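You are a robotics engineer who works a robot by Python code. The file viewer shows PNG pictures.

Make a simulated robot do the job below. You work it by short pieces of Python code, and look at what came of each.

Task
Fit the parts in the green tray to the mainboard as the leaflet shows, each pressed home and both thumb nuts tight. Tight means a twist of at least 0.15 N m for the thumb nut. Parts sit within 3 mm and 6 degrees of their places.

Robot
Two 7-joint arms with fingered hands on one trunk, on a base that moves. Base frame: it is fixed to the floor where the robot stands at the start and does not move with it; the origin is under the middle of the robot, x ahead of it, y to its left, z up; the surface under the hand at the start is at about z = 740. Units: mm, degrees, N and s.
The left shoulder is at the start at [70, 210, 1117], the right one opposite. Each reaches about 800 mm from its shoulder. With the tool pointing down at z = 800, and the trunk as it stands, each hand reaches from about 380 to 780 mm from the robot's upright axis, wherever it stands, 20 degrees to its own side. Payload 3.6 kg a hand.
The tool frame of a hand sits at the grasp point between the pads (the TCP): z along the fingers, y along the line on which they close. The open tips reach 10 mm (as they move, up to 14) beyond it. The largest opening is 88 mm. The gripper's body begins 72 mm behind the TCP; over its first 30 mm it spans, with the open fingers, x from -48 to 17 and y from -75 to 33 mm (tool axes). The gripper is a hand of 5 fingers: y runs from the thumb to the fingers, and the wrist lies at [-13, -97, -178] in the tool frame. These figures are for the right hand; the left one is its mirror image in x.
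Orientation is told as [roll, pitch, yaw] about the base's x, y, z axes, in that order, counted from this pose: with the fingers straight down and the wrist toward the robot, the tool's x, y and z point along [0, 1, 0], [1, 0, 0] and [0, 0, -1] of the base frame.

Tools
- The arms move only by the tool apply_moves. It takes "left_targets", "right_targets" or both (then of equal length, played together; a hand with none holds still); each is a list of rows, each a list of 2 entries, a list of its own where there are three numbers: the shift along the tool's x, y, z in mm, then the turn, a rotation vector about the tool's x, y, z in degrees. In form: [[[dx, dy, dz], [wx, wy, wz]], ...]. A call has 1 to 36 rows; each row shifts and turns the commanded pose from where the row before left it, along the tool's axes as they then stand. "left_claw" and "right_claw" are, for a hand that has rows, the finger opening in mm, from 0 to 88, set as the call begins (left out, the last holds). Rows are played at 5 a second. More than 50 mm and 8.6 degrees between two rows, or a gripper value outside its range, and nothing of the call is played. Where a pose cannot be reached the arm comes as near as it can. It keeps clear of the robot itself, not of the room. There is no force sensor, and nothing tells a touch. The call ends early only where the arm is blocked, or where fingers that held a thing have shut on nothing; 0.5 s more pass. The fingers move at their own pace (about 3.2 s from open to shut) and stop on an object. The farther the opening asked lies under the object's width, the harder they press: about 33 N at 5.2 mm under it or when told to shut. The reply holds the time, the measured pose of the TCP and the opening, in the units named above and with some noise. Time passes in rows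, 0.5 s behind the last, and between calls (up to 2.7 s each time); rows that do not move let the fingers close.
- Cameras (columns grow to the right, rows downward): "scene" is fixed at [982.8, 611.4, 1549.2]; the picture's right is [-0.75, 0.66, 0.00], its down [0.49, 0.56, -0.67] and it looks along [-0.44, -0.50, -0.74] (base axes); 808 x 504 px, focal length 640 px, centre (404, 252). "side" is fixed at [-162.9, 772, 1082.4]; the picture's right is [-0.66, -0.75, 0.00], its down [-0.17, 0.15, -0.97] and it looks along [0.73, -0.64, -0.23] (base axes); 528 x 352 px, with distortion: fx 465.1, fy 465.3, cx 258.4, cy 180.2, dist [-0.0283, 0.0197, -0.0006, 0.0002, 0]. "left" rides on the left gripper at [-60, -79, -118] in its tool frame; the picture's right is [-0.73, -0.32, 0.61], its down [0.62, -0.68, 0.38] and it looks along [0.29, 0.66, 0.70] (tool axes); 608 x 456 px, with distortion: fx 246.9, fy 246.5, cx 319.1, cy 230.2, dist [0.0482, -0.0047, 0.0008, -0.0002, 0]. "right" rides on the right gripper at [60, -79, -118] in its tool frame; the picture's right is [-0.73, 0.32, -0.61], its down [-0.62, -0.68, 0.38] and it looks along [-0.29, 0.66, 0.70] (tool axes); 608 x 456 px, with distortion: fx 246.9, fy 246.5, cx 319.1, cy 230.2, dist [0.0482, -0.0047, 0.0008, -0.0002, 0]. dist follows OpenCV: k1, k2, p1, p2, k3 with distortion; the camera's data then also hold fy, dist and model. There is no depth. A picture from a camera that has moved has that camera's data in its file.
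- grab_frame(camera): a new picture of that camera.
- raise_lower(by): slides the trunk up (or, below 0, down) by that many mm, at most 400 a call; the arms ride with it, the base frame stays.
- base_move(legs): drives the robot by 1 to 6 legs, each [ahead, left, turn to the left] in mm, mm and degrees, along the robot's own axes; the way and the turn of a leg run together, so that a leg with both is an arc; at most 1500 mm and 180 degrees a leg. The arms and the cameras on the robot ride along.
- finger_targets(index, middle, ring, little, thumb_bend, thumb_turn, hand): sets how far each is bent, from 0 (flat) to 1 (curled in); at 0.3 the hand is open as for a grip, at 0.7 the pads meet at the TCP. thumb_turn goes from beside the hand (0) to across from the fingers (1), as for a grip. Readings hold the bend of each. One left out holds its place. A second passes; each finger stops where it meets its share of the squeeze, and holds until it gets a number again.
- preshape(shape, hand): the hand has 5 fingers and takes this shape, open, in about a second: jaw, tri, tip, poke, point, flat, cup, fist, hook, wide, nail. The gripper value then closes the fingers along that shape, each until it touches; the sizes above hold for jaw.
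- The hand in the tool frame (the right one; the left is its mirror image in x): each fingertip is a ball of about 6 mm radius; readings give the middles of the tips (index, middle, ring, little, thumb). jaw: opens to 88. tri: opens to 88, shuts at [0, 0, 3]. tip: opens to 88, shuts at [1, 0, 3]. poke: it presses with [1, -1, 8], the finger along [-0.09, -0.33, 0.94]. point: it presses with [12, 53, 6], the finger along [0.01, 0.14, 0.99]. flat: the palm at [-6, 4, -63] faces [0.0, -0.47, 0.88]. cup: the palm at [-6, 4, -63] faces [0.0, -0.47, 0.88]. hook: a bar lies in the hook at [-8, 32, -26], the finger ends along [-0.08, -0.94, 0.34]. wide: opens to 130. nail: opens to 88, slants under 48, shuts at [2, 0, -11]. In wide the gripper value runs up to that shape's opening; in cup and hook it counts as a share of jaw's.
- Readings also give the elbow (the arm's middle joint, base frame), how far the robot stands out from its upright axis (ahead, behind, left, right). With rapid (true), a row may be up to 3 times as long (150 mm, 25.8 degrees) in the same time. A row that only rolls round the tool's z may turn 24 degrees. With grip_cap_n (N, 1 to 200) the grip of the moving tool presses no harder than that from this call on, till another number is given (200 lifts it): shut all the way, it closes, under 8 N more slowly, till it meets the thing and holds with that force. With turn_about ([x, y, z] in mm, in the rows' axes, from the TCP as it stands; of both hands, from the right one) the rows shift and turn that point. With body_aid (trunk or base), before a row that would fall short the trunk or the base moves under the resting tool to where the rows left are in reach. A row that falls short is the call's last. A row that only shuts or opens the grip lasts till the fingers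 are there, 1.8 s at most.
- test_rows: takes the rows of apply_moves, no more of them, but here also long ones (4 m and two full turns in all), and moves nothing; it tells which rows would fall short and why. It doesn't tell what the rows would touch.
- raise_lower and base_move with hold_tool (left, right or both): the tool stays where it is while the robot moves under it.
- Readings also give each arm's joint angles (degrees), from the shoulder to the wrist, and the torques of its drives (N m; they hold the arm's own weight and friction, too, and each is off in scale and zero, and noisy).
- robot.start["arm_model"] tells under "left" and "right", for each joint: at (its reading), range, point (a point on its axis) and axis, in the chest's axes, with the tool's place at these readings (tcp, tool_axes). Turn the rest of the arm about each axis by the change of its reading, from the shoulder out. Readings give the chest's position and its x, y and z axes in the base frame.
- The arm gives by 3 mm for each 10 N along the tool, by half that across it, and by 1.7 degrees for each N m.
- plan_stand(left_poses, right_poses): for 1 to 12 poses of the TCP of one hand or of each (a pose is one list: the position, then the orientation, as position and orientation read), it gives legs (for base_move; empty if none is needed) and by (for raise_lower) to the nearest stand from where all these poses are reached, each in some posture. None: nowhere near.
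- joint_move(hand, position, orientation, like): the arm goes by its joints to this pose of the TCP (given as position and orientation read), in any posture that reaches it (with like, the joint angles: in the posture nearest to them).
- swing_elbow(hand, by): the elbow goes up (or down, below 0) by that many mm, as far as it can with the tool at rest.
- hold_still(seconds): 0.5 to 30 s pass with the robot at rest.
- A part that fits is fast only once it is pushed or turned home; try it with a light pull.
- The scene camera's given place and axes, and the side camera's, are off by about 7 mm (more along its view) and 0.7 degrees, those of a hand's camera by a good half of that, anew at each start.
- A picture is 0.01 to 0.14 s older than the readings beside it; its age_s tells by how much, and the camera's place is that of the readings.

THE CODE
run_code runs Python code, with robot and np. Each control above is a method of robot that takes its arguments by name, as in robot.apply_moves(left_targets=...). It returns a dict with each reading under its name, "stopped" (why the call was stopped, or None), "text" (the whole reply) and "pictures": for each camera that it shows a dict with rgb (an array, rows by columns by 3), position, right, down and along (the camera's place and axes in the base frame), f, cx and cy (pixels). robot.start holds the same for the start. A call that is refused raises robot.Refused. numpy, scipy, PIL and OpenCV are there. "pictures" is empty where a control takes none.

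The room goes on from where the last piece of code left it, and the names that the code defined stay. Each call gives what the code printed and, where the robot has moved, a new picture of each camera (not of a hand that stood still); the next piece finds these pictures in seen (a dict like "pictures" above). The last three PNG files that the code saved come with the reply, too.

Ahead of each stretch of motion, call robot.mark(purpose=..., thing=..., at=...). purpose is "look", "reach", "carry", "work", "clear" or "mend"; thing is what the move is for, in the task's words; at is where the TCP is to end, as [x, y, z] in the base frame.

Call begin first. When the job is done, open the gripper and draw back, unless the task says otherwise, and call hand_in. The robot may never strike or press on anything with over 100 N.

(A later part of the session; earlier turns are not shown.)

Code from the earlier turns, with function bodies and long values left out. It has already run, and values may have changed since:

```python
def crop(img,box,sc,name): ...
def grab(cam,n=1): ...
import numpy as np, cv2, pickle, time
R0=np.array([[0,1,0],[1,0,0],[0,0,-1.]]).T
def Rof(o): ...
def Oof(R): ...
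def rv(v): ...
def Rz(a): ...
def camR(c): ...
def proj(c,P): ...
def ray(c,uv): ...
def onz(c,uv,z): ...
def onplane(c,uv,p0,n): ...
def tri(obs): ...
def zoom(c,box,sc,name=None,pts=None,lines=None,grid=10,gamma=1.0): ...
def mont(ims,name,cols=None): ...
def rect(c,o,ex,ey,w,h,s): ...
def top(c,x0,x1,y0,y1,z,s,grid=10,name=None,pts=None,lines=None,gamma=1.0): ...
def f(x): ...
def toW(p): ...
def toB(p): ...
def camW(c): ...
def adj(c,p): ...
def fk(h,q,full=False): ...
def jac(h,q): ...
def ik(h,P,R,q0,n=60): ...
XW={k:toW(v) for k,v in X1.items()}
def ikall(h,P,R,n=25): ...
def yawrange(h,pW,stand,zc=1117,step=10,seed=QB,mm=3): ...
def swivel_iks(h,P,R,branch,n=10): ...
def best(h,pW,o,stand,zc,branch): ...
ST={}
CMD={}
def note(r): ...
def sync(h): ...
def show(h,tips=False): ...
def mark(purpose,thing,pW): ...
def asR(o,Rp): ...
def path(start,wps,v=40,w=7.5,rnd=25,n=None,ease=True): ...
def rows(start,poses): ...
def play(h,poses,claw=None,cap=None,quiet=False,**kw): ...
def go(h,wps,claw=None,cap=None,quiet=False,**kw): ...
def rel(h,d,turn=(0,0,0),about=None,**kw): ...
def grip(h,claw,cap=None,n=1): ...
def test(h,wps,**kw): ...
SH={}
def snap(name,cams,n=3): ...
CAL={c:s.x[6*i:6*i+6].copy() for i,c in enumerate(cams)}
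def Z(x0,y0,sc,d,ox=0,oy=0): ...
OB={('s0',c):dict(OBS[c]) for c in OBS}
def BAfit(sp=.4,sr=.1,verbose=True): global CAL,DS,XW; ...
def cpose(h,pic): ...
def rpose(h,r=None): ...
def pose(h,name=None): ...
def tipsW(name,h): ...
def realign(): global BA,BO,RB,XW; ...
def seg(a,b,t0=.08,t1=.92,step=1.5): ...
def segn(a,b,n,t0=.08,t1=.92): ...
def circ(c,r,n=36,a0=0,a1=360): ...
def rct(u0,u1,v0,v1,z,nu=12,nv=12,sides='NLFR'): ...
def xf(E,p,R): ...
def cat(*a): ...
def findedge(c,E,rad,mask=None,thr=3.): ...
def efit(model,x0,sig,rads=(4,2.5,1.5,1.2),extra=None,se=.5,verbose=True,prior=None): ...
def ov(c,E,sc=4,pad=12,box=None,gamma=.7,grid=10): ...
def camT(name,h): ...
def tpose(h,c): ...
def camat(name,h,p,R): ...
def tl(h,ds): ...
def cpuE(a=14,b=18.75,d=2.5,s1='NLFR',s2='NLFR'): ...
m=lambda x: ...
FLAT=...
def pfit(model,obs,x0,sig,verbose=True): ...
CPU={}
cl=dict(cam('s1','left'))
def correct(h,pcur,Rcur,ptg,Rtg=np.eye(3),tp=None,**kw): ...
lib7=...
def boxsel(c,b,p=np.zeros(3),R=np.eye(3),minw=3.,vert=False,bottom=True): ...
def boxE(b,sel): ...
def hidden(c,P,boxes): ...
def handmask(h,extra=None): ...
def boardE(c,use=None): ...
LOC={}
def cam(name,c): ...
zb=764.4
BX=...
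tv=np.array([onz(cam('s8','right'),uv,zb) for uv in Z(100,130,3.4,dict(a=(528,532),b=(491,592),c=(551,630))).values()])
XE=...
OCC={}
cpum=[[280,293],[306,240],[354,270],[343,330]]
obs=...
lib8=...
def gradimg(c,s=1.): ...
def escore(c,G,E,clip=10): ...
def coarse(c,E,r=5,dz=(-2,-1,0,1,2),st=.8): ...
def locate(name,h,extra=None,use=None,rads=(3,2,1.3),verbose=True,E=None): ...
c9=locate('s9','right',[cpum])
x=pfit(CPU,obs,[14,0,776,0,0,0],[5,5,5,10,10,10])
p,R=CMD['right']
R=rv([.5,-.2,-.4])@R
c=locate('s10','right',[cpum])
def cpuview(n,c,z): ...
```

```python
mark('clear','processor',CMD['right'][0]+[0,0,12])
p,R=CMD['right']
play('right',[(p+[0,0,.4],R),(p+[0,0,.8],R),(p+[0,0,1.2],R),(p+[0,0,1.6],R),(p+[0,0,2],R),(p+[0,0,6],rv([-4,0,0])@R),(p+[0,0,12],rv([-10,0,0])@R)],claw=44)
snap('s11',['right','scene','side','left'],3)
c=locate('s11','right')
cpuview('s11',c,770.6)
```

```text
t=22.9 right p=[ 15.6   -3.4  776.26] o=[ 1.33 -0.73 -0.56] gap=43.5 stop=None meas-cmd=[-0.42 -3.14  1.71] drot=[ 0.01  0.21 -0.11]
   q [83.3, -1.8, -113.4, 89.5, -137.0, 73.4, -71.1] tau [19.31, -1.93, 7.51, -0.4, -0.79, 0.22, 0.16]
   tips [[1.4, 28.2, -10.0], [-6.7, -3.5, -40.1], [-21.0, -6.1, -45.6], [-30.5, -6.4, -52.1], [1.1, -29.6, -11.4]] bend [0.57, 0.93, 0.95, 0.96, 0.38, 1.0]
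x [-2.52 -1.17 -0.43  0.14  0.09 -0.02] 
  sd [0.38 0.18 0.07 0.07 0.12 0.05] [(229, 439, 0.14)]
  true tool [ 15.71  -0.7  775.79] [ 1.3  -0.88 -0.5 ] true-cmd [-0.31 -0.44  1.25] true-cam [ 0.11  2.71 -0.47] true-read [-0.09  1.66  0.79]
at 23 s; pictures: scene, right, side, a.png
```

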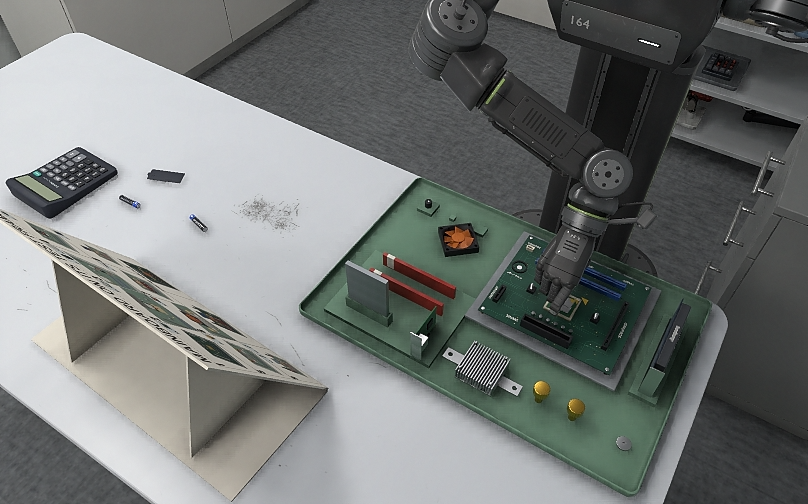

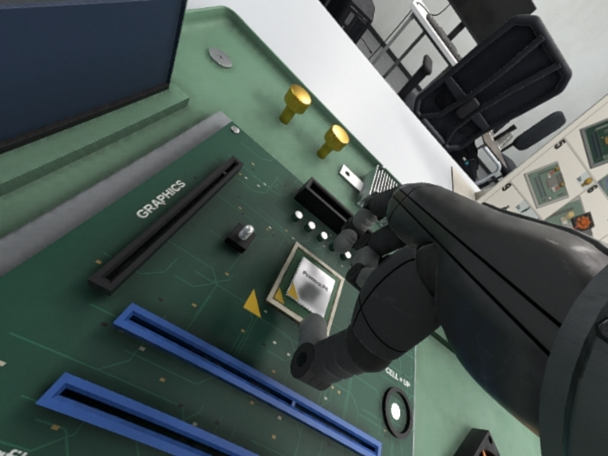

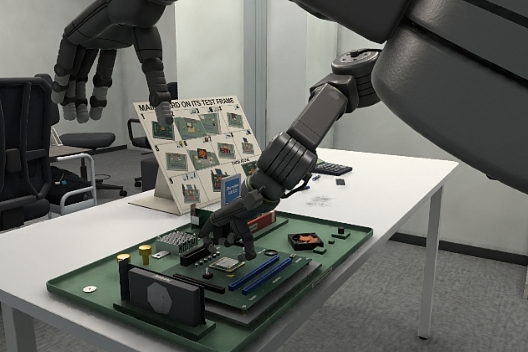

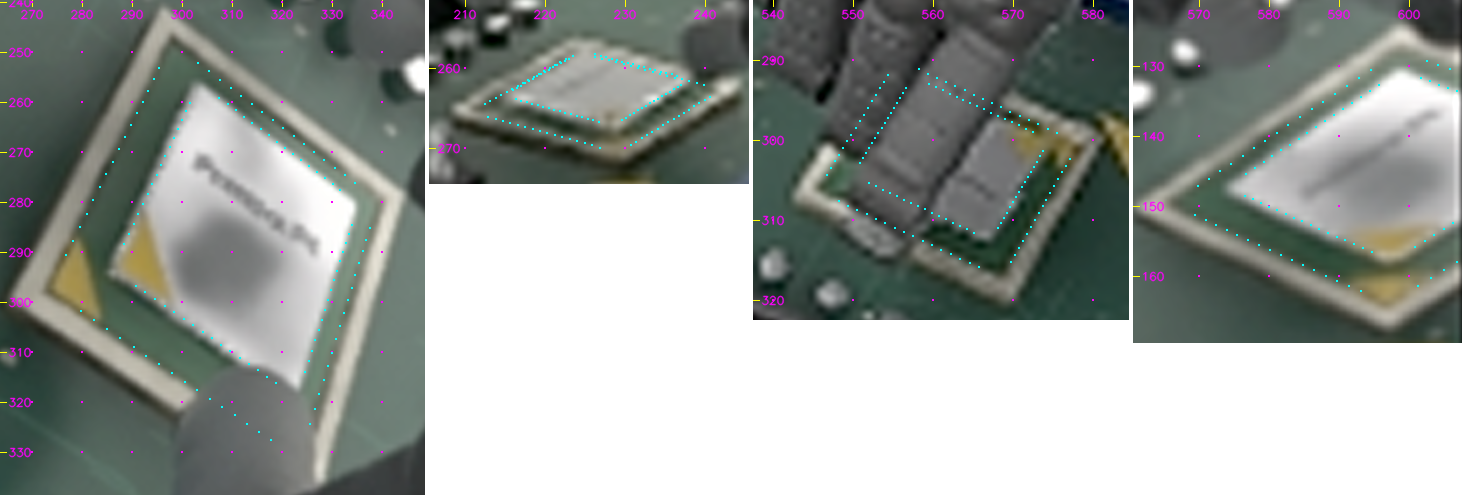

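```python
CMD['right']=tpose('right',c); Rg=Rof([0,0,0])
mark('work','processor',[15.3,-1,760.5])
ps=path(CMD['right'],[([15.3,-1,770],Rg)],n=7,ease=False)+[(np.array([15.3,-1,z]),Rg) for z in (767.5,765,762.5,760.5,760.5)]
play('right',ps,claw=12,cap=15)
snap('s12',['right','scene','side','left'],3)
c=locate('s12','right',[cpum])
cpuview('s12',c,770.6)
```

```text
t=25.8 right p=[ 16.27  -0.58 764.14] o=[ 0.15 -0.22 -0.1 ] gap=13.0 stop=None meas-cmd=[0.97 0.42 3.64] drot=[ 0.15 -0.22 -0.1 ]
   q [78.3, -1.5, -109.7, 86.9, -140.1, 75.5, -76.0] tau [12.82, -2.24, 2.7, 0.11, 1.05, -0.03, 0.09]
   tips [[1.6, 11.0, -11.1], [-6.7, -3.5, -40.1], [-21.0, -6.1, -45.6], [-30.5, -6.4, -52.1], [2.0, -11.6, -12.5]] bend [0.73, 0.93, 0.95, 0.96, 0.5, 1.0]
x [-0.62 -0.24 -1.14  0.23  0.08 -0.02] 
  sd [0.3  0.16 0.07 0.06 0.1  0.05] [(195, 491, 0.13)]
  true tool [ 16.03   0.53 764.92] [ 0.16 -0.42  0.02] true-cmd [0.73 1.53 4.42] true-cam [-0.24  1.11  0.78] true-read [-0.35  0.97  1.12]
at 26 s; pictures: scene, right, side, a.png
```

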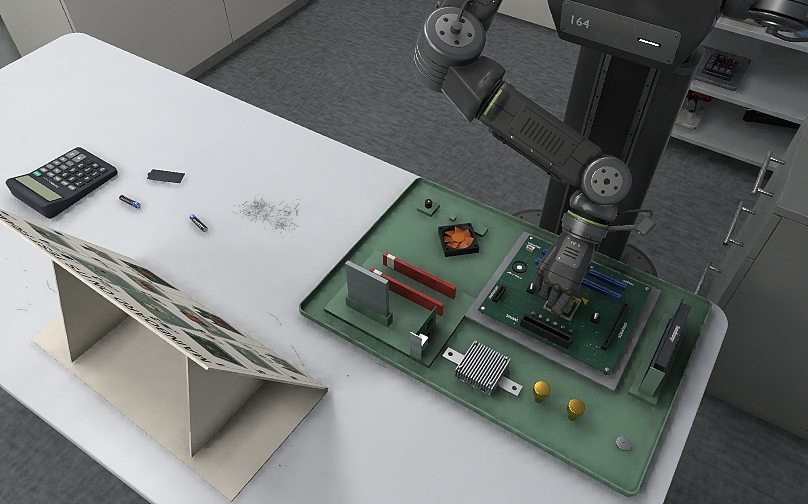

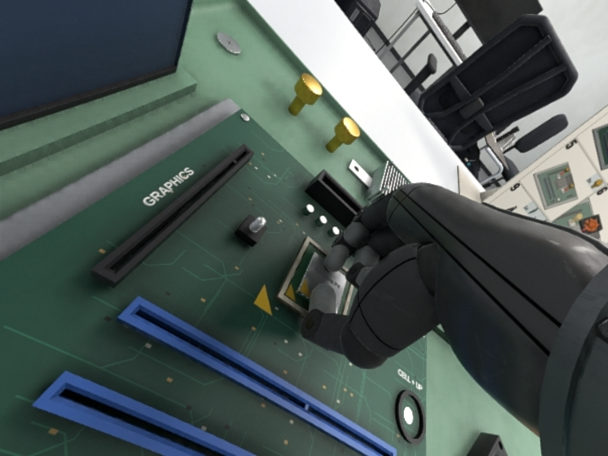

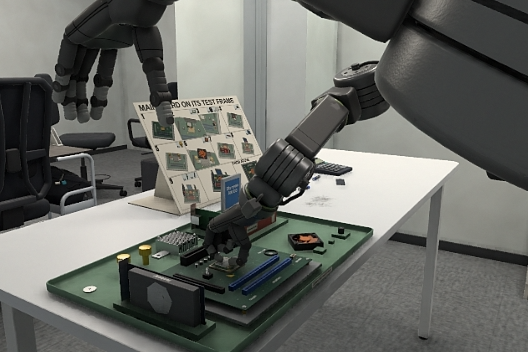

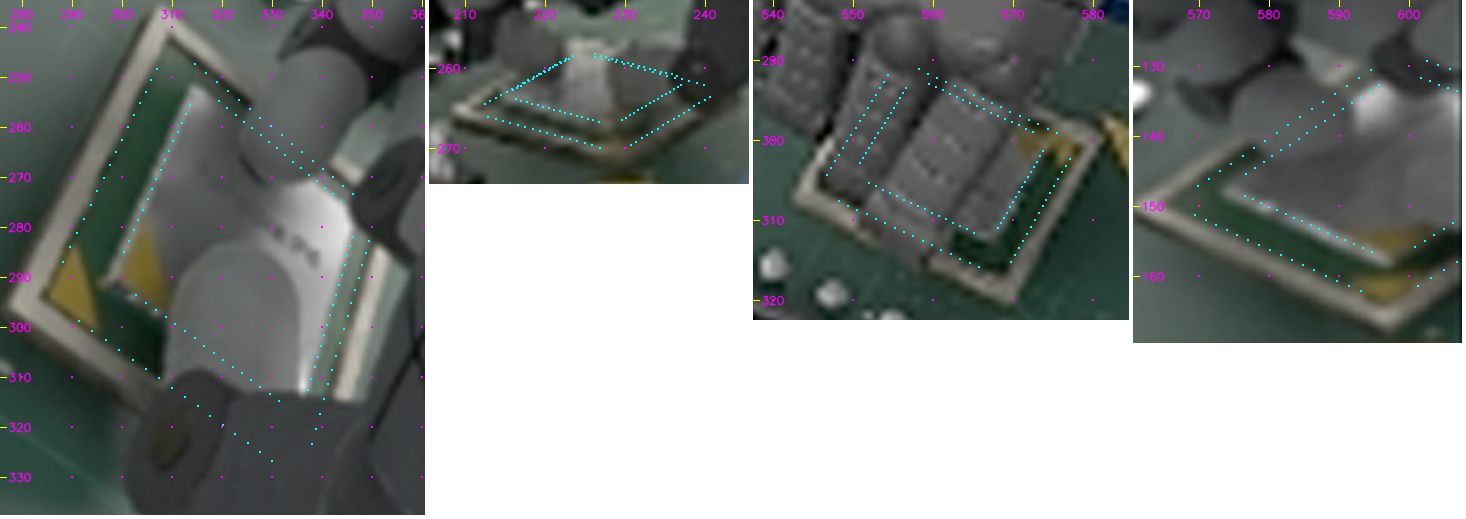

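```python
def force(h,ref,st=None):
    st=st or ST; q=np.array(st[h+'_joint angles']); J,P,R=jac(h,q); d=np.array(st[h+'_joint torques'])-np.array(ref[h+'_joint torques'])
    w=1/np.array([.9,.6,.5,.6,.12,.12,.05]); A=np.hstack([J[:3].T/1000,J[3:].T])*w[:,None]
    A=np.vstack([A,np.diag(1/np.array([20,20,50,.15,.15,.15]))]); x=-np.linalg.lstsq(A,np.concatenate([d*w,np.zeros(6)]),rcond=None)[0]
    return x
print('press force',force('right',SH['s11']['st']))
c=cam('s4','right'); b=XW['beep']
q=Z(235,320,4,dict(t1=(697,361),b1=(661,356),t2=(768,220),b2=(732,219),e1=(848,340),e2=(878,451),bl=(765,375)))
for k in '12':
    B=onz(c,q['b'+k],744.3); print('holder',B,[ (z,onz(c,q['t'+k],z)[:2]) for z in (750,752,754)])
print(onz(c,q['e1'],b[2])-b,onz(c,q['e2'],b[2])-b,[np.linalg.norm((onz(c,q['bl'],z)-b)[:2]).round(1) for z in (750,752,754)])
print('socket',[np.mean([onz(cam('s0','left'),OB['s0','left'][k],z) for k in ('zFL','zFR','zNL','zNR')],0) for z in (768,770,772)],[onz(cam('s0','scene'),Z(465,225,6,dict(a=(392,132)))['a'],z) for z in (768,770,772)])
mark('reach','beeper',[*b[:2],762])
Rg=Rof([0,0,15])
go('right',[([14,-6,815],None),([-70,-240,835],Rg),([*b[:2],812],Rg)],v=35,rnd=35)
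note(robot.preshape(shape='tri',hand='right')); show('right',True)
go('right',[([*b[:2],783],Rg)],claw=26,n=10)
snap('s13',['right','scene','side'],3)
c=cam('s13','right')
mont([zoom(c,(235,215,375,375),4.5,pts=proj(c,np.vstack([b,tipsW('s13','right')])),gamma=.6),zoom(cam('s13','side'),(305,185,375,250),8,gamma=.6)],'a.png')
```

```text
press force [ 2.88  0.07 14.43 -0.    0.01  0.08]
holder [ -56.15 -275.61  744.3 ] [(750, array([ -56.58, -276.15])), (752, array([ -54.77, -274.12])), (754, array([ -52.96, -272.08]))]
holder [ -55.46 -305.05  744.3 ] [(750, array([ -56.34, -306.36])), (752, array([ -54.53, -303.78])), (754, array([ -52.72, -301.2 ]))]
[ 6.34 -2.13  0.  ] [-4.55  3.71  0.  ] [np.float64(3.0), np.float64(6.0), np.float64(9.0)]
socket [array([-62.3 , -90.95, 768.  ]), array([-62.44, -90.32, 770.  ]), array([-62.57, -89.68, 772.  ])] [array([-64.44, -90.88, 768.  ]), array([-62.65, -90.37, 770.  ]), array([-60.86, -89.85, 772.  ])]
t=28.7 right p=[ -71.36 -289.96  811.02] o=[ 0.22  0.04 15.04] gap=13.5 stop=None meas-cmd=[-1.25 -0.2  -0.98] drot=[0.2  0.09 0.04]
   q [89.4, 63.9, -120.7, 138.0, -153.7, 57.9, -98.7] tau [11.81, -0.62, 7.06, 2.1, -0.54, 0.05, 0.11]
t=29.6 right p=[ -71.24 -290.05  811.56] o=[ 0.21  0.02 15.  ] gap=82.3 stop=None meas-cmd=[-1.13 -0.29 -0.44] drot=[0.2  0.07 0.  ]
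   q [89.5, 64.0, -120.7, 138.1, -153.6, 57.9, -98.7] tau [13.0, -1.28, 6.57, 0.96, -0.81, -0.05, 0.2]
   tips [[5.2, 46.6, 2.4], [-7.6, 47.3, 3.4], [-21.0, -6.1, -45.6], [-30.5, -6.4, -52.1], [1.0, -47.6, 2.2]] bend [0.32, 0.32, 0.95, 0.96, 0.34, 0.97]
t=32.1 right p=[ -69.88 -292.12  781.36] o=[ 0.21  0.02 15.  ] gap=24.6 stop=None meas-cmd=[ 0.23 -2.36 -1.64] drot=[0.2  0.07 0.  ]
   q [84.3, 62.0, -121.2, 134.7, -159.6, 56.4, -95.9] tau [12.3, -0.62, 5.82, 1.62, -0.88, -0.05, 0.25]
   tips [[7.5, 18.8, 3.6], [-7.3, 18.1, 4.4], [-20.6, -5.5, -47.0], [-30.5, -6.4, -52.1], [-0.2, -20.2, 3.2]] bend [0.58, 0.58, 0.95, 0.96, 0.59, 1.0]
at 32 s; pictures: scene, right, side, a.png
```

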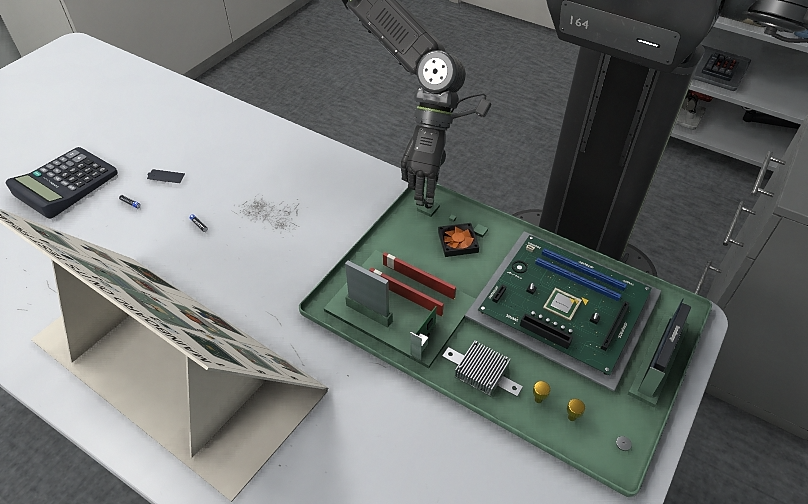

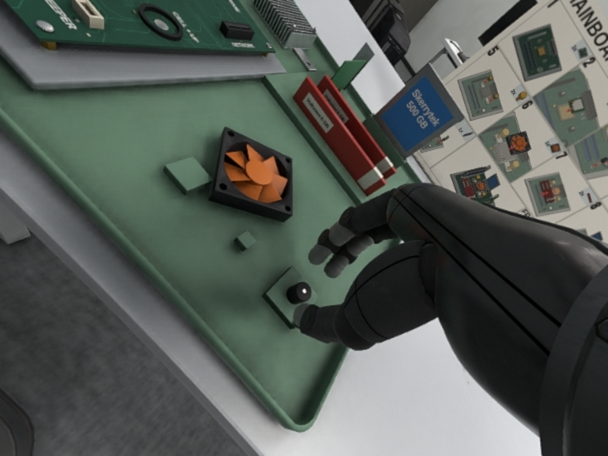

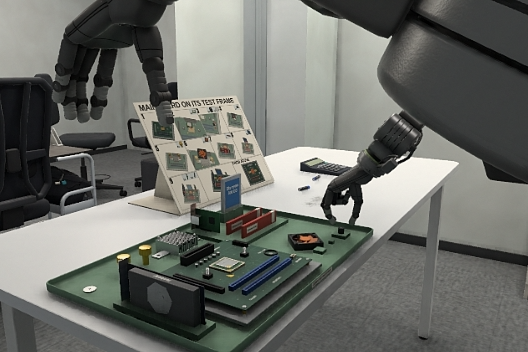

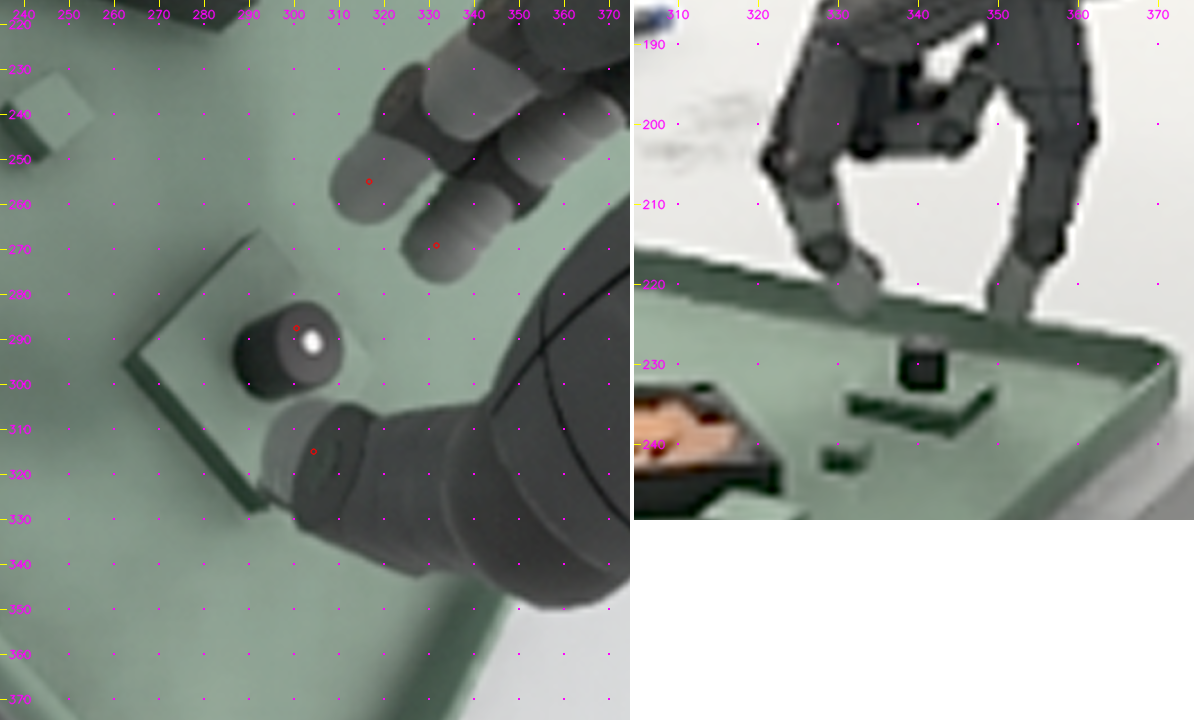

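```python
c=camat('s13','right',*CMD['right'])
print(onz(c,(304,290.5),b[2]),b)
zoom(c,(30,0,310,235),4.2,'a.png',pts=proj(c,np.array(list(XW.values()))),gamma=.6);
```

```text
[ -68.57 -291.17  763.91] [ -70.1  -289.76  763.91]
at 32 s; pictures: a.png
```

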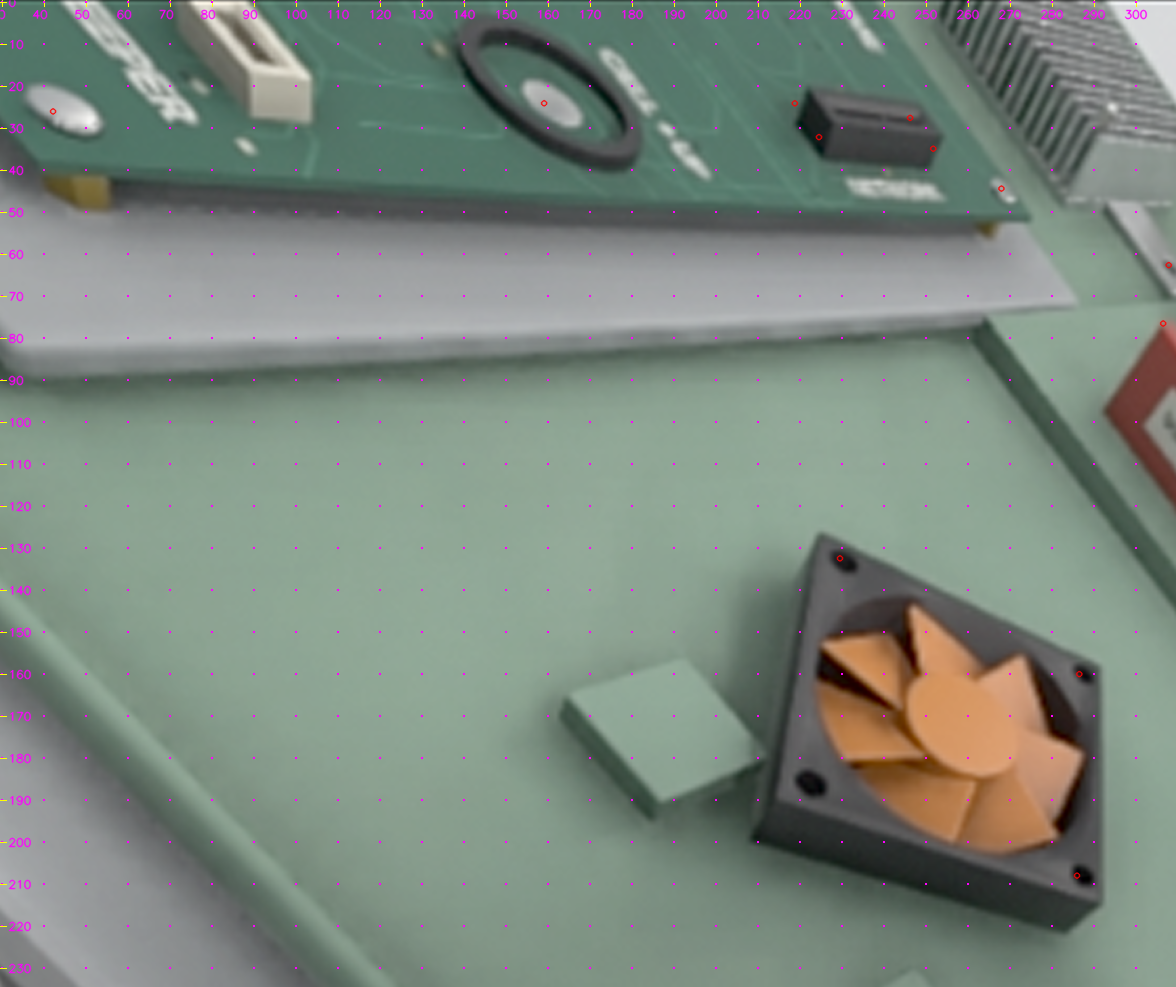

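```python
OB['s13','right']={**Z(30,0,4.2,dict(nNL=(808,87),nNR=(835,119),nFR=(943,131),nFL=(920,100),sNR=(64,109),cell=(552,104),sFR=(1003,189),f4=(844,560),f1=(1084,673),f2=(1082,875),f3=(810,783),zNR=(250,69),zFR=(310,72))),'beep':(304,290.5)}
FLAT[6].append('f3')
BAfit(.9,.15,False); print(CAL,DS['s13','right'])
for a in 'kn': print(a,[np.round(XW[a+k],1).tolist() for k in ('FL','NL','FR','NR')])
print({k:np.round(XW[k],1).tolist() for k in ('zNR','zFR','beep','cell','f1','f2','f3','f4','sFL','sNR','tri')})
p,R=tpose('right',cam('s13','right')); print(p,Oof(R),p-CMD['right'][0])
b=XW['beep']
if np.linalg.norm(p-CMD['right'][0])<3.5:
    CMD['right']=(p,R); Rg=Rof([0,0,15])
    go('right',[([*b[:2],775],Rg),([*b[:2],b[2]-.7],Rg)],v=8,rnd=3)
    snap('s14',['right','side'],2)
    grip('right',0,14)
    snap('s15',['right','side'],2)
    mark('carry','beeper',[-62.5,-90.3,782])
    play('right',tl('right',[[0,0,-3],[0,0,-6],[0,0,-9],[0,0,-9]])); show('right',True)
    snap('s16',['right','side'],3)
    mont([zoom(cam(n,'right'),(280,235,365,330),4.5,gamma=.5) for n in ('s14','s15','s16')]+[zoom(cam(n,'side'),(315,200,365,245),8,gamma=.6) for n in ('s14','s15','s16')],'a.png',3)
```

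```text
{'scene': array([ 2.38,  0.82, -6.31, -0.69, -0.1 , -0.2 ]), 'side': array([ 1.11, -1.96,  1.84,  0.08, -0.12, -0.17]), 'left': array([ 2.52, -1.3 , -0.71, -0.59, -0.3 , -0.2 ]), 'right': array([-3.22, -2.88,  1.31,  0.33,  0.14,  0.1 ])} [-1.71 -1.17 -0.62  0.19 -0.08 -0.05]
k [[36.9, 22.0, 768.1], [-7.6, 22.3, 768.0], [37.1, -22.6, 768.1], [-7.5, -22.3, 768.1]]
n [[65.1, -85.7, 772.2], [33.2, -86.4, 772.2], [65.3, -93.0, 772.2], [32.9, -93.5, 772.2]]
{'zNR': [-65.9, -96.4, 770.8], 'zFR': [-59.1, -96.3, 771.4], 'beep': [-70.3, -290.0, 763.9], 'cell': [-18.5, -88.1, 764.4], 'f1': [5.9, -207.4, 758.7], 'f2': [-30.1, -240.1, 758.7], 'f3': [-62.9, -204.0, 758.7], 'f4': [-26.4, -171.1, 758.6], 'sFL': [86.5, 99.2, 765.4], 'sNR': [-86.3, -99.0, 765.4], 'tri': [-11.6, 26.4, 764.3]}
[ -70.36 -289.59  781.22] [ 0.3  -0.06 15.18] [-0.26  0.17 -1.78]
t=33.0 right p=[ -69.73 -292.21  764.27] o=[-0.28 -0.06 15.03] gap=24.6 stop=None meas-cmd=[ 0.53 -2.22  1.03] drot=[-0.25 -0.13  0.03]
   q [81.4, 60.8, -121.4, 132.5, -163.0, 55.8, -94.5] tau [12.94, -0.21, 5.92, 1.38, -0.82, -0.03, 0.24]
t=34.9 right p=[ -69.54 -292.47  764.13] o=[-0.31 -0.08 14.99] gap=3.9 stop=None meas-cmd=[ 0.72 -2.49  0.89] drot=[-0.28 -0.15 -0.01]
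   q [81.4, 60.8, -121.4, 132.5, -163.1, 55.8, -94.4] tau [13.33, -0.79, 5.65, 1.99, -0.71, -0.11, 0.24]
   tips [[8.2, 7.1, 4.3], [-6.6, 8.3, 2.3], [-20.6, -5.6, -51.5], [-30.7, -8.0, -55.4], [0.0, -8.7, 1.7]] bend [0.68, 0.68, 0.99, 1.0, 0.67, 1.0]
t=36.3 right p=[ -70.14 -290.59  791.92] o=[-0.3  -0.08 14.94] gap=4.3 stop=None meas-cmd=[ 0.12 -0.61  1.68] drot=[-0.27 -0.15 -0.06]
   q [85.3, 62.7, -120.2, 135.8, -157.8, 57.4, -97.4] tau [12.33, -0.44, 5.99, 1.94, -0.83, -0.15, 0.17]
t=36.3 right p=[ -70.14 -290.59  791.92] o=[-0.3  -0.08 14.94] gap=4.3 stop=None meas-cmd=[ 0.12 -0.61  1.68] drot=[-0.27 -0.15 -0.06]
   q [85.3, 62.7, -120.2, 135.8, -157.8, 57.4, -97.4] tau [12.33, -0.44, 5.99, 1.94, -0.83, -0.15, 0.17]
   tips [[8.1, 6.9, 3.2], [-7.6, 7.9, 3.4], [-21.2, -3.6, -55.6], [-30.1, -4.0, -58.8], [0.0, -8.7, 1.7]] bend [0.68, 0.69, 1.0, 1.0, 0.67, 1.0]
at 36 s; pictures: scene, right, side, a.png
```

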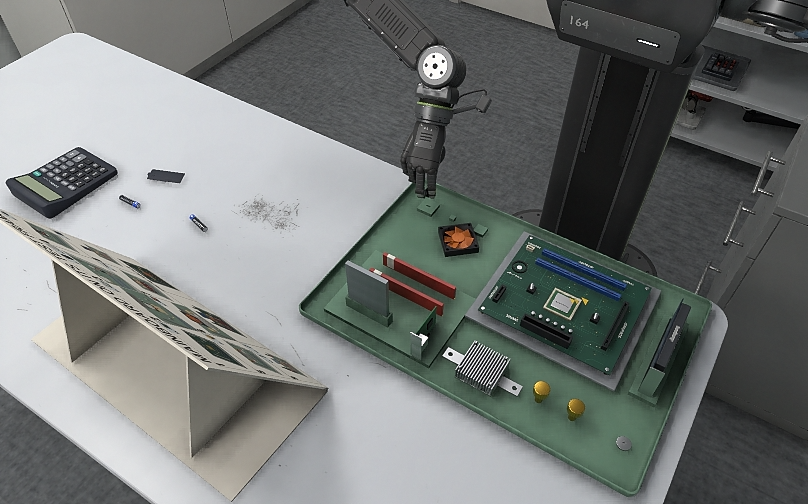

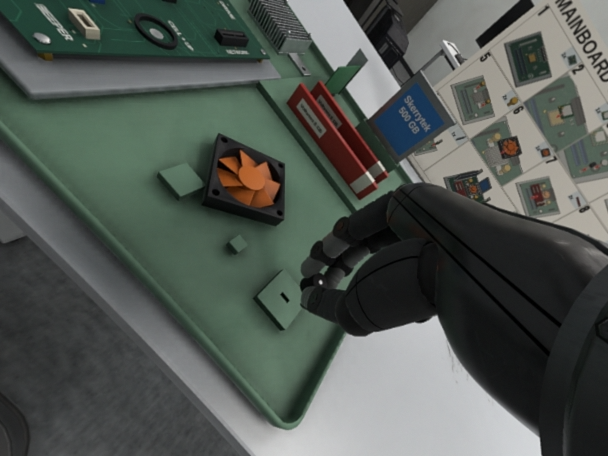

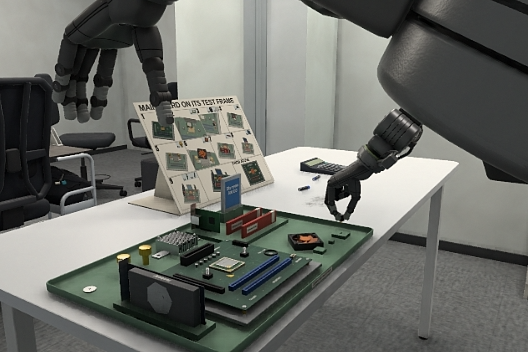

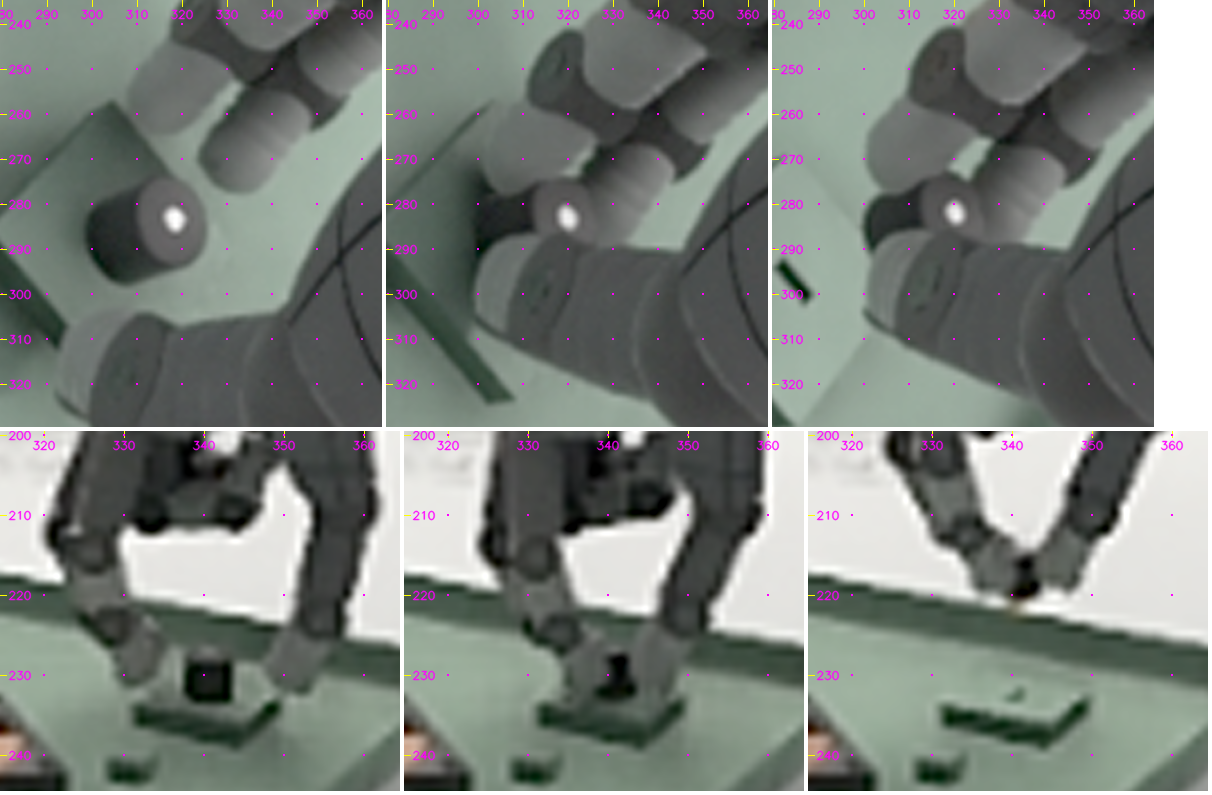

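```python
BX['ns']=[33.0,65.3,-93.4,-86.1,zb,771.8]
p,R=CMD['right']
go('right',[(p+[0,25,24],None),([-62.5,-115,816],None),([-62.5,-90.3,795],None)],v=30,rnd=20)
snap('s17',['right','scene','side'],3); show('right',True)
c=locate('s17','right',[[[295,250],[330,230],[295,320]]])
mont([ov(c,c['E'],1.6,box=(0,60,400,456),grid=0),zoom(c,(265,250,345,325),7,gamma=.6),zoom(cam('s17','side'),(272,222,312,266),12,gamma=.6),zoom(cam('s16','right'),(250,262,335,335),6,gamma=.6)],'a.png',2)
```

```text
t=38.6 right p=[-61.8  -90.03 795.41] o=[-0.36 -0.1  15.01] gap=4.2 stop=None meas-cmd=[0.7  0.27 0.41] drot=[-0.32 -0.19  0.01]
   q [92.1, 15.1, -121.2, 121.6, -144.8, 71.6, -70.0] tau [17.72, -1.31, 7.39, 0.48, -0.91, 0.29, 0.26]
t=38.6 right p=[-61.8  -90.03 795.41] o=[-0.36 -0.1  15.01] gap=4.2 stop=None meas-cmd=[0.7  0.27 0.41] drot=[-0.32 -0.19  0.01]
   q [92.1, 15.1, -121.2, 121.6, -144.8, 71.6, -70.0] tau [17.72, -1.31, 7.39, 0.48, -0.91, 0.29, 0.26]
   tips [[7.4, 7.1, 4.2], [-9.0, 6.9, 3.2], [-21.2, -3.6, -55.6], [-30.1, -4.0, -58.8], [0.0, -8.7, 1.7]] bend [0.68, 0.69, 1.0, 1.0, 0.67, 1.0]
x [ 0.89  1.19 -0.75  0.25 -0.12  0.01] 
  sd [0.45 0.39 0.32 0.1  0.1  0.06] [(398, 447, 0.2)]
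  true tool [-62.23 -90.73 795.97] [-0.19 -0.21 15.19] true-cmd [ 0.27 -0.43  0.97] true-cam [-0.43 -0.71  0.56] true-read [-1.48  0.41  1.47]
at 39 s; pictures: scene, right, side, a.png
```

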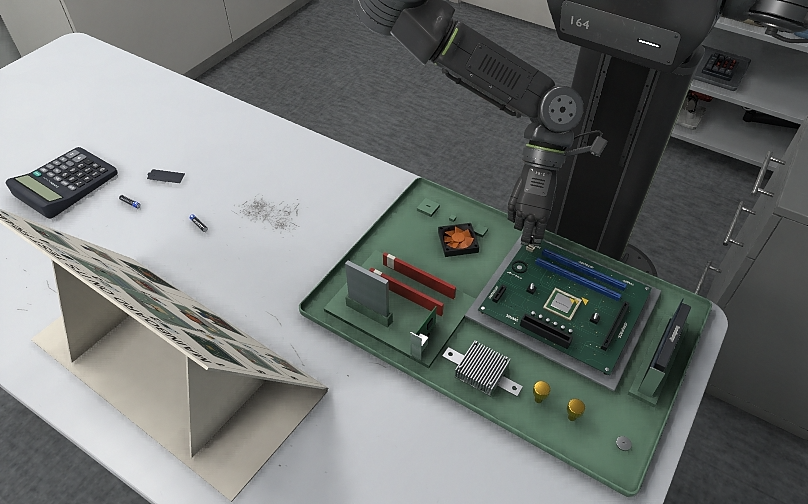

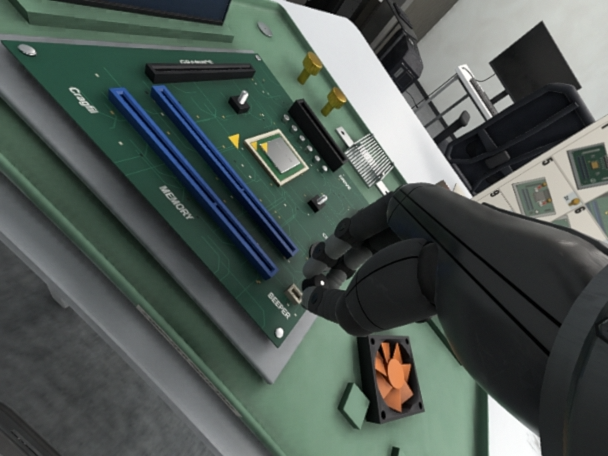

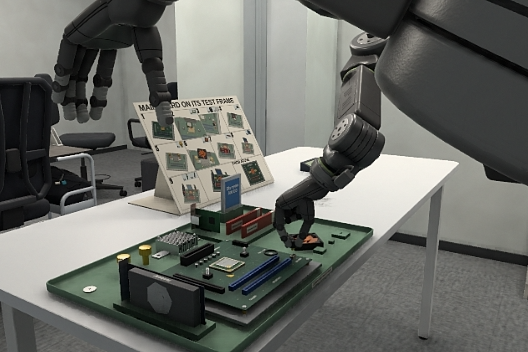

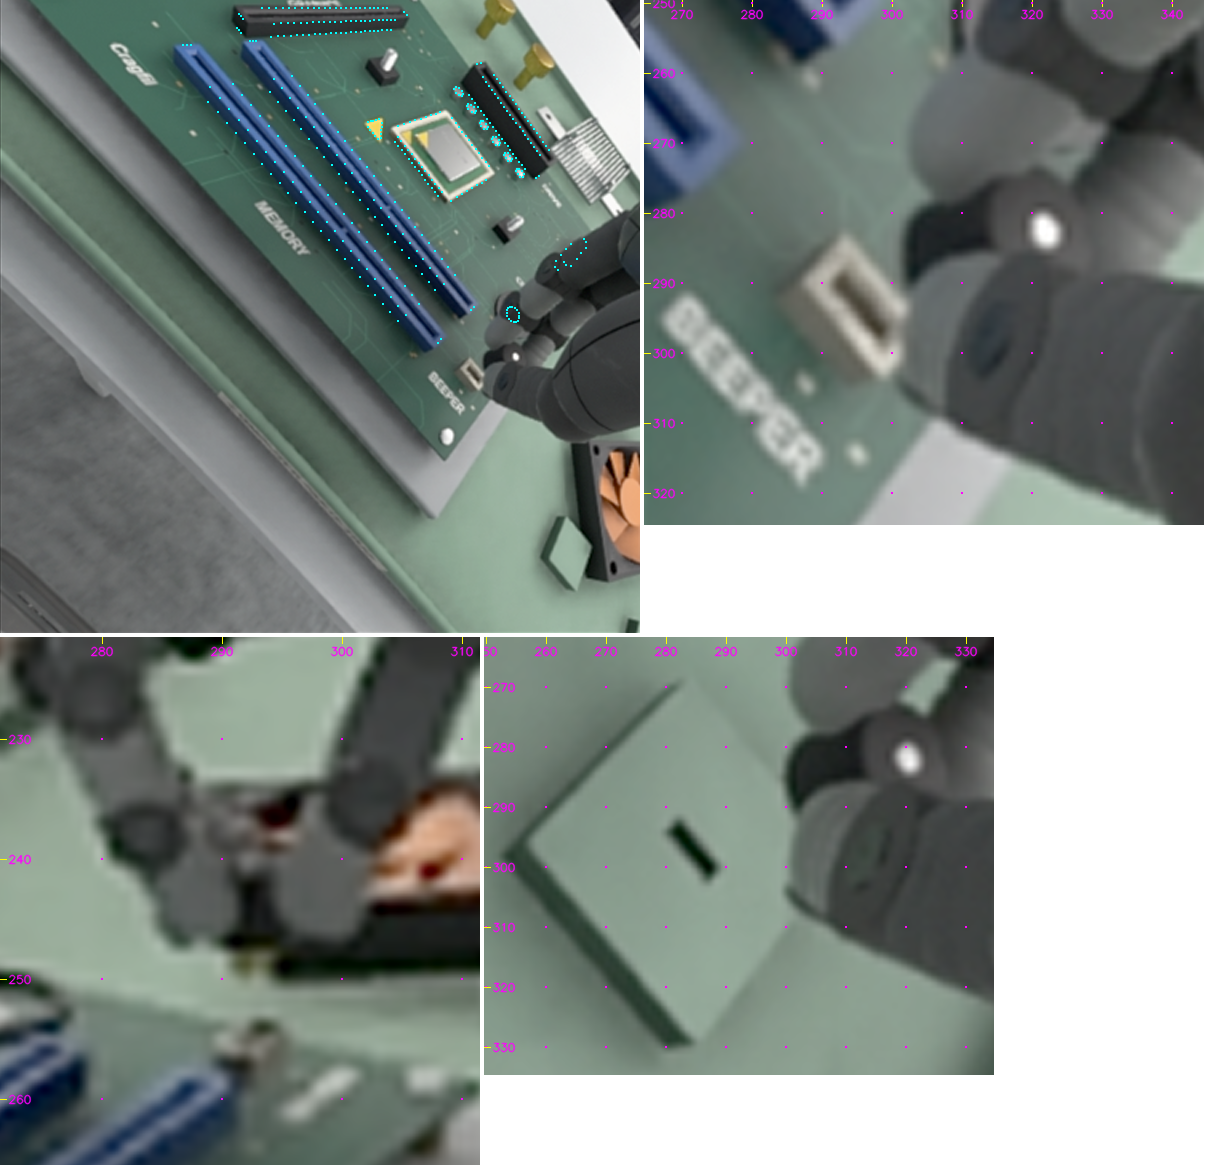

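```python
c=cam('s17','right'); q=Z(265,250,7,dict(zFL=(843,232),zNL=(803,276),zNR=(884,380),bNL=(779,296),bNR=(857,389)),644)
for k in ('zFL','zNL','zNR'): print(k,tri([(c,q[k]),(cam('s0','left'),OB['s0','left'][k])]+([(cam('s13','right'),OB['s13','right'][k])] if k=='zNR' else []))[0],onz(c,q[k],770.6))
print(onz(c,q['bNL'],zb),onz(c,q['bNR'],zb))
def beepfit(n,x0,a0=100,a1=260,t0=-60,t1=300):
    ct=camT(n,'right')
    m=lambda x:[(ct,xf(cat(circ([0,0,0],x[5],24,t0,t1),circ([0,0,-x[6]],x[5],16,a0,a1),circ([0,0,0],x[7],16)),x[:3],rv([x[3],x[4],0])))]
    x=efit(m,x0,[1,1,.02,*( (.02,.02,1,2,.5) if n=='s14' else (5,5,.01,.01,.2))],rads=(2.5,1.5,1.2)); return x,ov(*m(x)[0],8,gamma=.5)
x14,o1=beepfit('s14',[0,0,-.3,0,0,6,12,1.6],45,215)
L=[o1]
for n in ('s15','s16','s17'):
    x,o=beepfit(n,x14+[.7,-1,0.3,0,0,0,0,0],45,120,-20,120); L.append(o)
mont(L,'a.png')
p,R=tpose('right',c); Q=R@R0.T
top_=p+Q@x[:3]; ax=Q@rv([x[3],x[4],0])@[0,0,1]; print(top_,ax,top_-ax*17,proj(cam('s17','side'),top_-ax*17),proj(cam('s17','side'),top_-ax*12),proj(cam('s17','side'),[-62.5,-90.3,770.6]))
```

```text
zFL [-58.75 -84.57 770.  ] [-59.14 -84.46 770.6 ]
zNL [-65.91 -84.07 770.87] [-65.67 -84.4  770.6 ]
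zNR [-66.12 -96.68 771.01] [-66.11 -97.1  770.6 ]
[-65.26 -85.47 764.4 ] [-65.21 -97.57 764.4 ]
x [ 0.    0.46 -0.3   0.   -0.    6.03 12.69  1.35] 
  sd [0.1  0.09 0.02 0.02 0.02 0.1  0.3  0.09] [(56, 56, 0.15)]
x [ 0.73 -0.32 -0.    4.31  3.27  6.03 12.69  1.34] 
  sd [0.12 0.11 0.02 1.88 2.27 0.01 0.01 0.09] [(50, 56, 0.19)]
x [ 1.35 -0.28 -0.    4.17  2.24  6.03 12.69  1.3 ] 
  sd [0.13 0.1  0.02 0.8  1.44 0.01 0.01 0.1 ] [(56, 56, 0.14)]
x [ 1.71 -1.51  0.    3.86  2.61  6.03 12.69  1.33] 
  sd [0.13 0.11 0.02 0.86 1.47 0.01 0.01 0.1 ] [(56, 56, 0.16)]
[-60.19 -91.74 795.98] [ 0.06 -0.05  1.  ] [-61.16 -90.88 779.03] [292.39 249.66] [292.37 246.91] [292.81 254.45]
at 39 s; pictures: a.png
```

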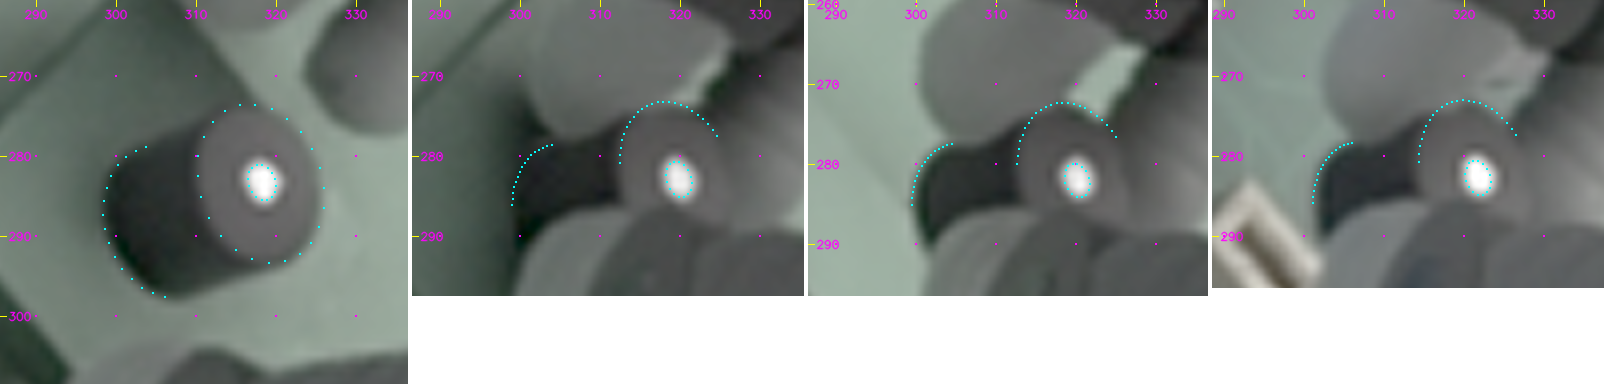

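```python
def about(h,tp,pt,Q,targets):
    "poses that turn the tool by Q about held point pt and bring pt to each target"
    CMD[h]=tp; return [(np.array(t,float)+Q@(tp[0]-pt),Q@tp[1]) for t in targets]
def upright(ax,k=1.):
    w=np.cross(ax,[0,0,1]); return rv(np.degrees(w)*k)
plug=top_-ax*17
Q=Rz(5)@upright(ax,.85)
ref=dict(ST)
play('right',about('right',(p,R),plug,Q,[[-62.3,-90.6,z] for z in (776,773,771.3,770,768.7,767.4)]))
print(force('right',ref)); show('right',True)
snap('s18',['right','scene','side'],3)
c=locate('s18','right',[[[295,250],[330,230],[295,320]]])
x,o=beepfit('s18',x,45,120,-20,120)
p,R=tpose('right',c); Q=R@R0.T
top_=p+Q@x[:3]; ax=Q@rv([x[3],x[4],0])@[0,0,1]; print(top_,ax,top_-ax*17)
mont([o,zoom(c,(265,250,345,325),6,gamma=.6),zoom(cam('s18','side'),(272,222,312,266),10,gamma=.6)],'a.png')
```

```text
t=40.0 right p=[-64.06 -90.47 784.31] o=[-3.16 -1.88 19.8 ] gap=4.1 stop=None meas-cmd=[ 0.2  -0.58  0.07] drot=[ 0.02  0.4  -0.46]
   q [91.5, 13.6, -123.7, 121.2, -149.1, 71.3, -72.0] tau [16.14, -0.62, 5.56, 1.04, -0.36, 0.14, 0.22]
[ 0.88  1.15  4.17 -0.05 -0.01 -0.02]
t=40.0 right p=[-64.06 -90.47 784.31] o=[-3.16 -1.88 19.8 ] gap=4.1 stop=None meas-cmd=[ 0.2  -0.58  0.07] drot=[ 0.02  0.4  -0.46]
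   q [91.5, 13.6, -123.7, 121.2, -149.1, 71.3, -72.0] tau [16.14, -0.62, 5.56, 1.04, -0.36, 0.14, 0.22]
   tips [[6.8, 6.5, 3.1], [-9.0, 6.9, 3.2], [-21.2, -3.6, -55.6], [-30.1, -4.0, -58.8], [-1.1, -8.9, 2.2]] bend [0.69, 0.69, 1.0, 1.0, 0.67, 1.0]
x [-0.39 -0.18 -0.03  0.31  0.18 -0.08] 
  sd [0.41 0.4  0.34 0.1  0.09 0.06] [(401, 441, 0.21)]
  true tool [-63.48 -89.72 784.67] [-3.24 -2.18 19.99] true-cmd [0.78 0.17 0.43] true-cam [0.58 0.75 0.36] true-read [-1.24  0.45  0.77]
x [ 1.34 -1.82  0.    5.52  1.95  6.03 12.69  1.35] 
  sd [0.11 0.1  0.02 0.88 1.49 0.01 0.01 0.09] [(56, 56, 0.12)]
[-61.6  -90.97 784.83] [ 0.01 -0.04  1.  ] [-61.77 -90.31 767.84]
at 40 s; pictures: scene, right, side, a.png
```

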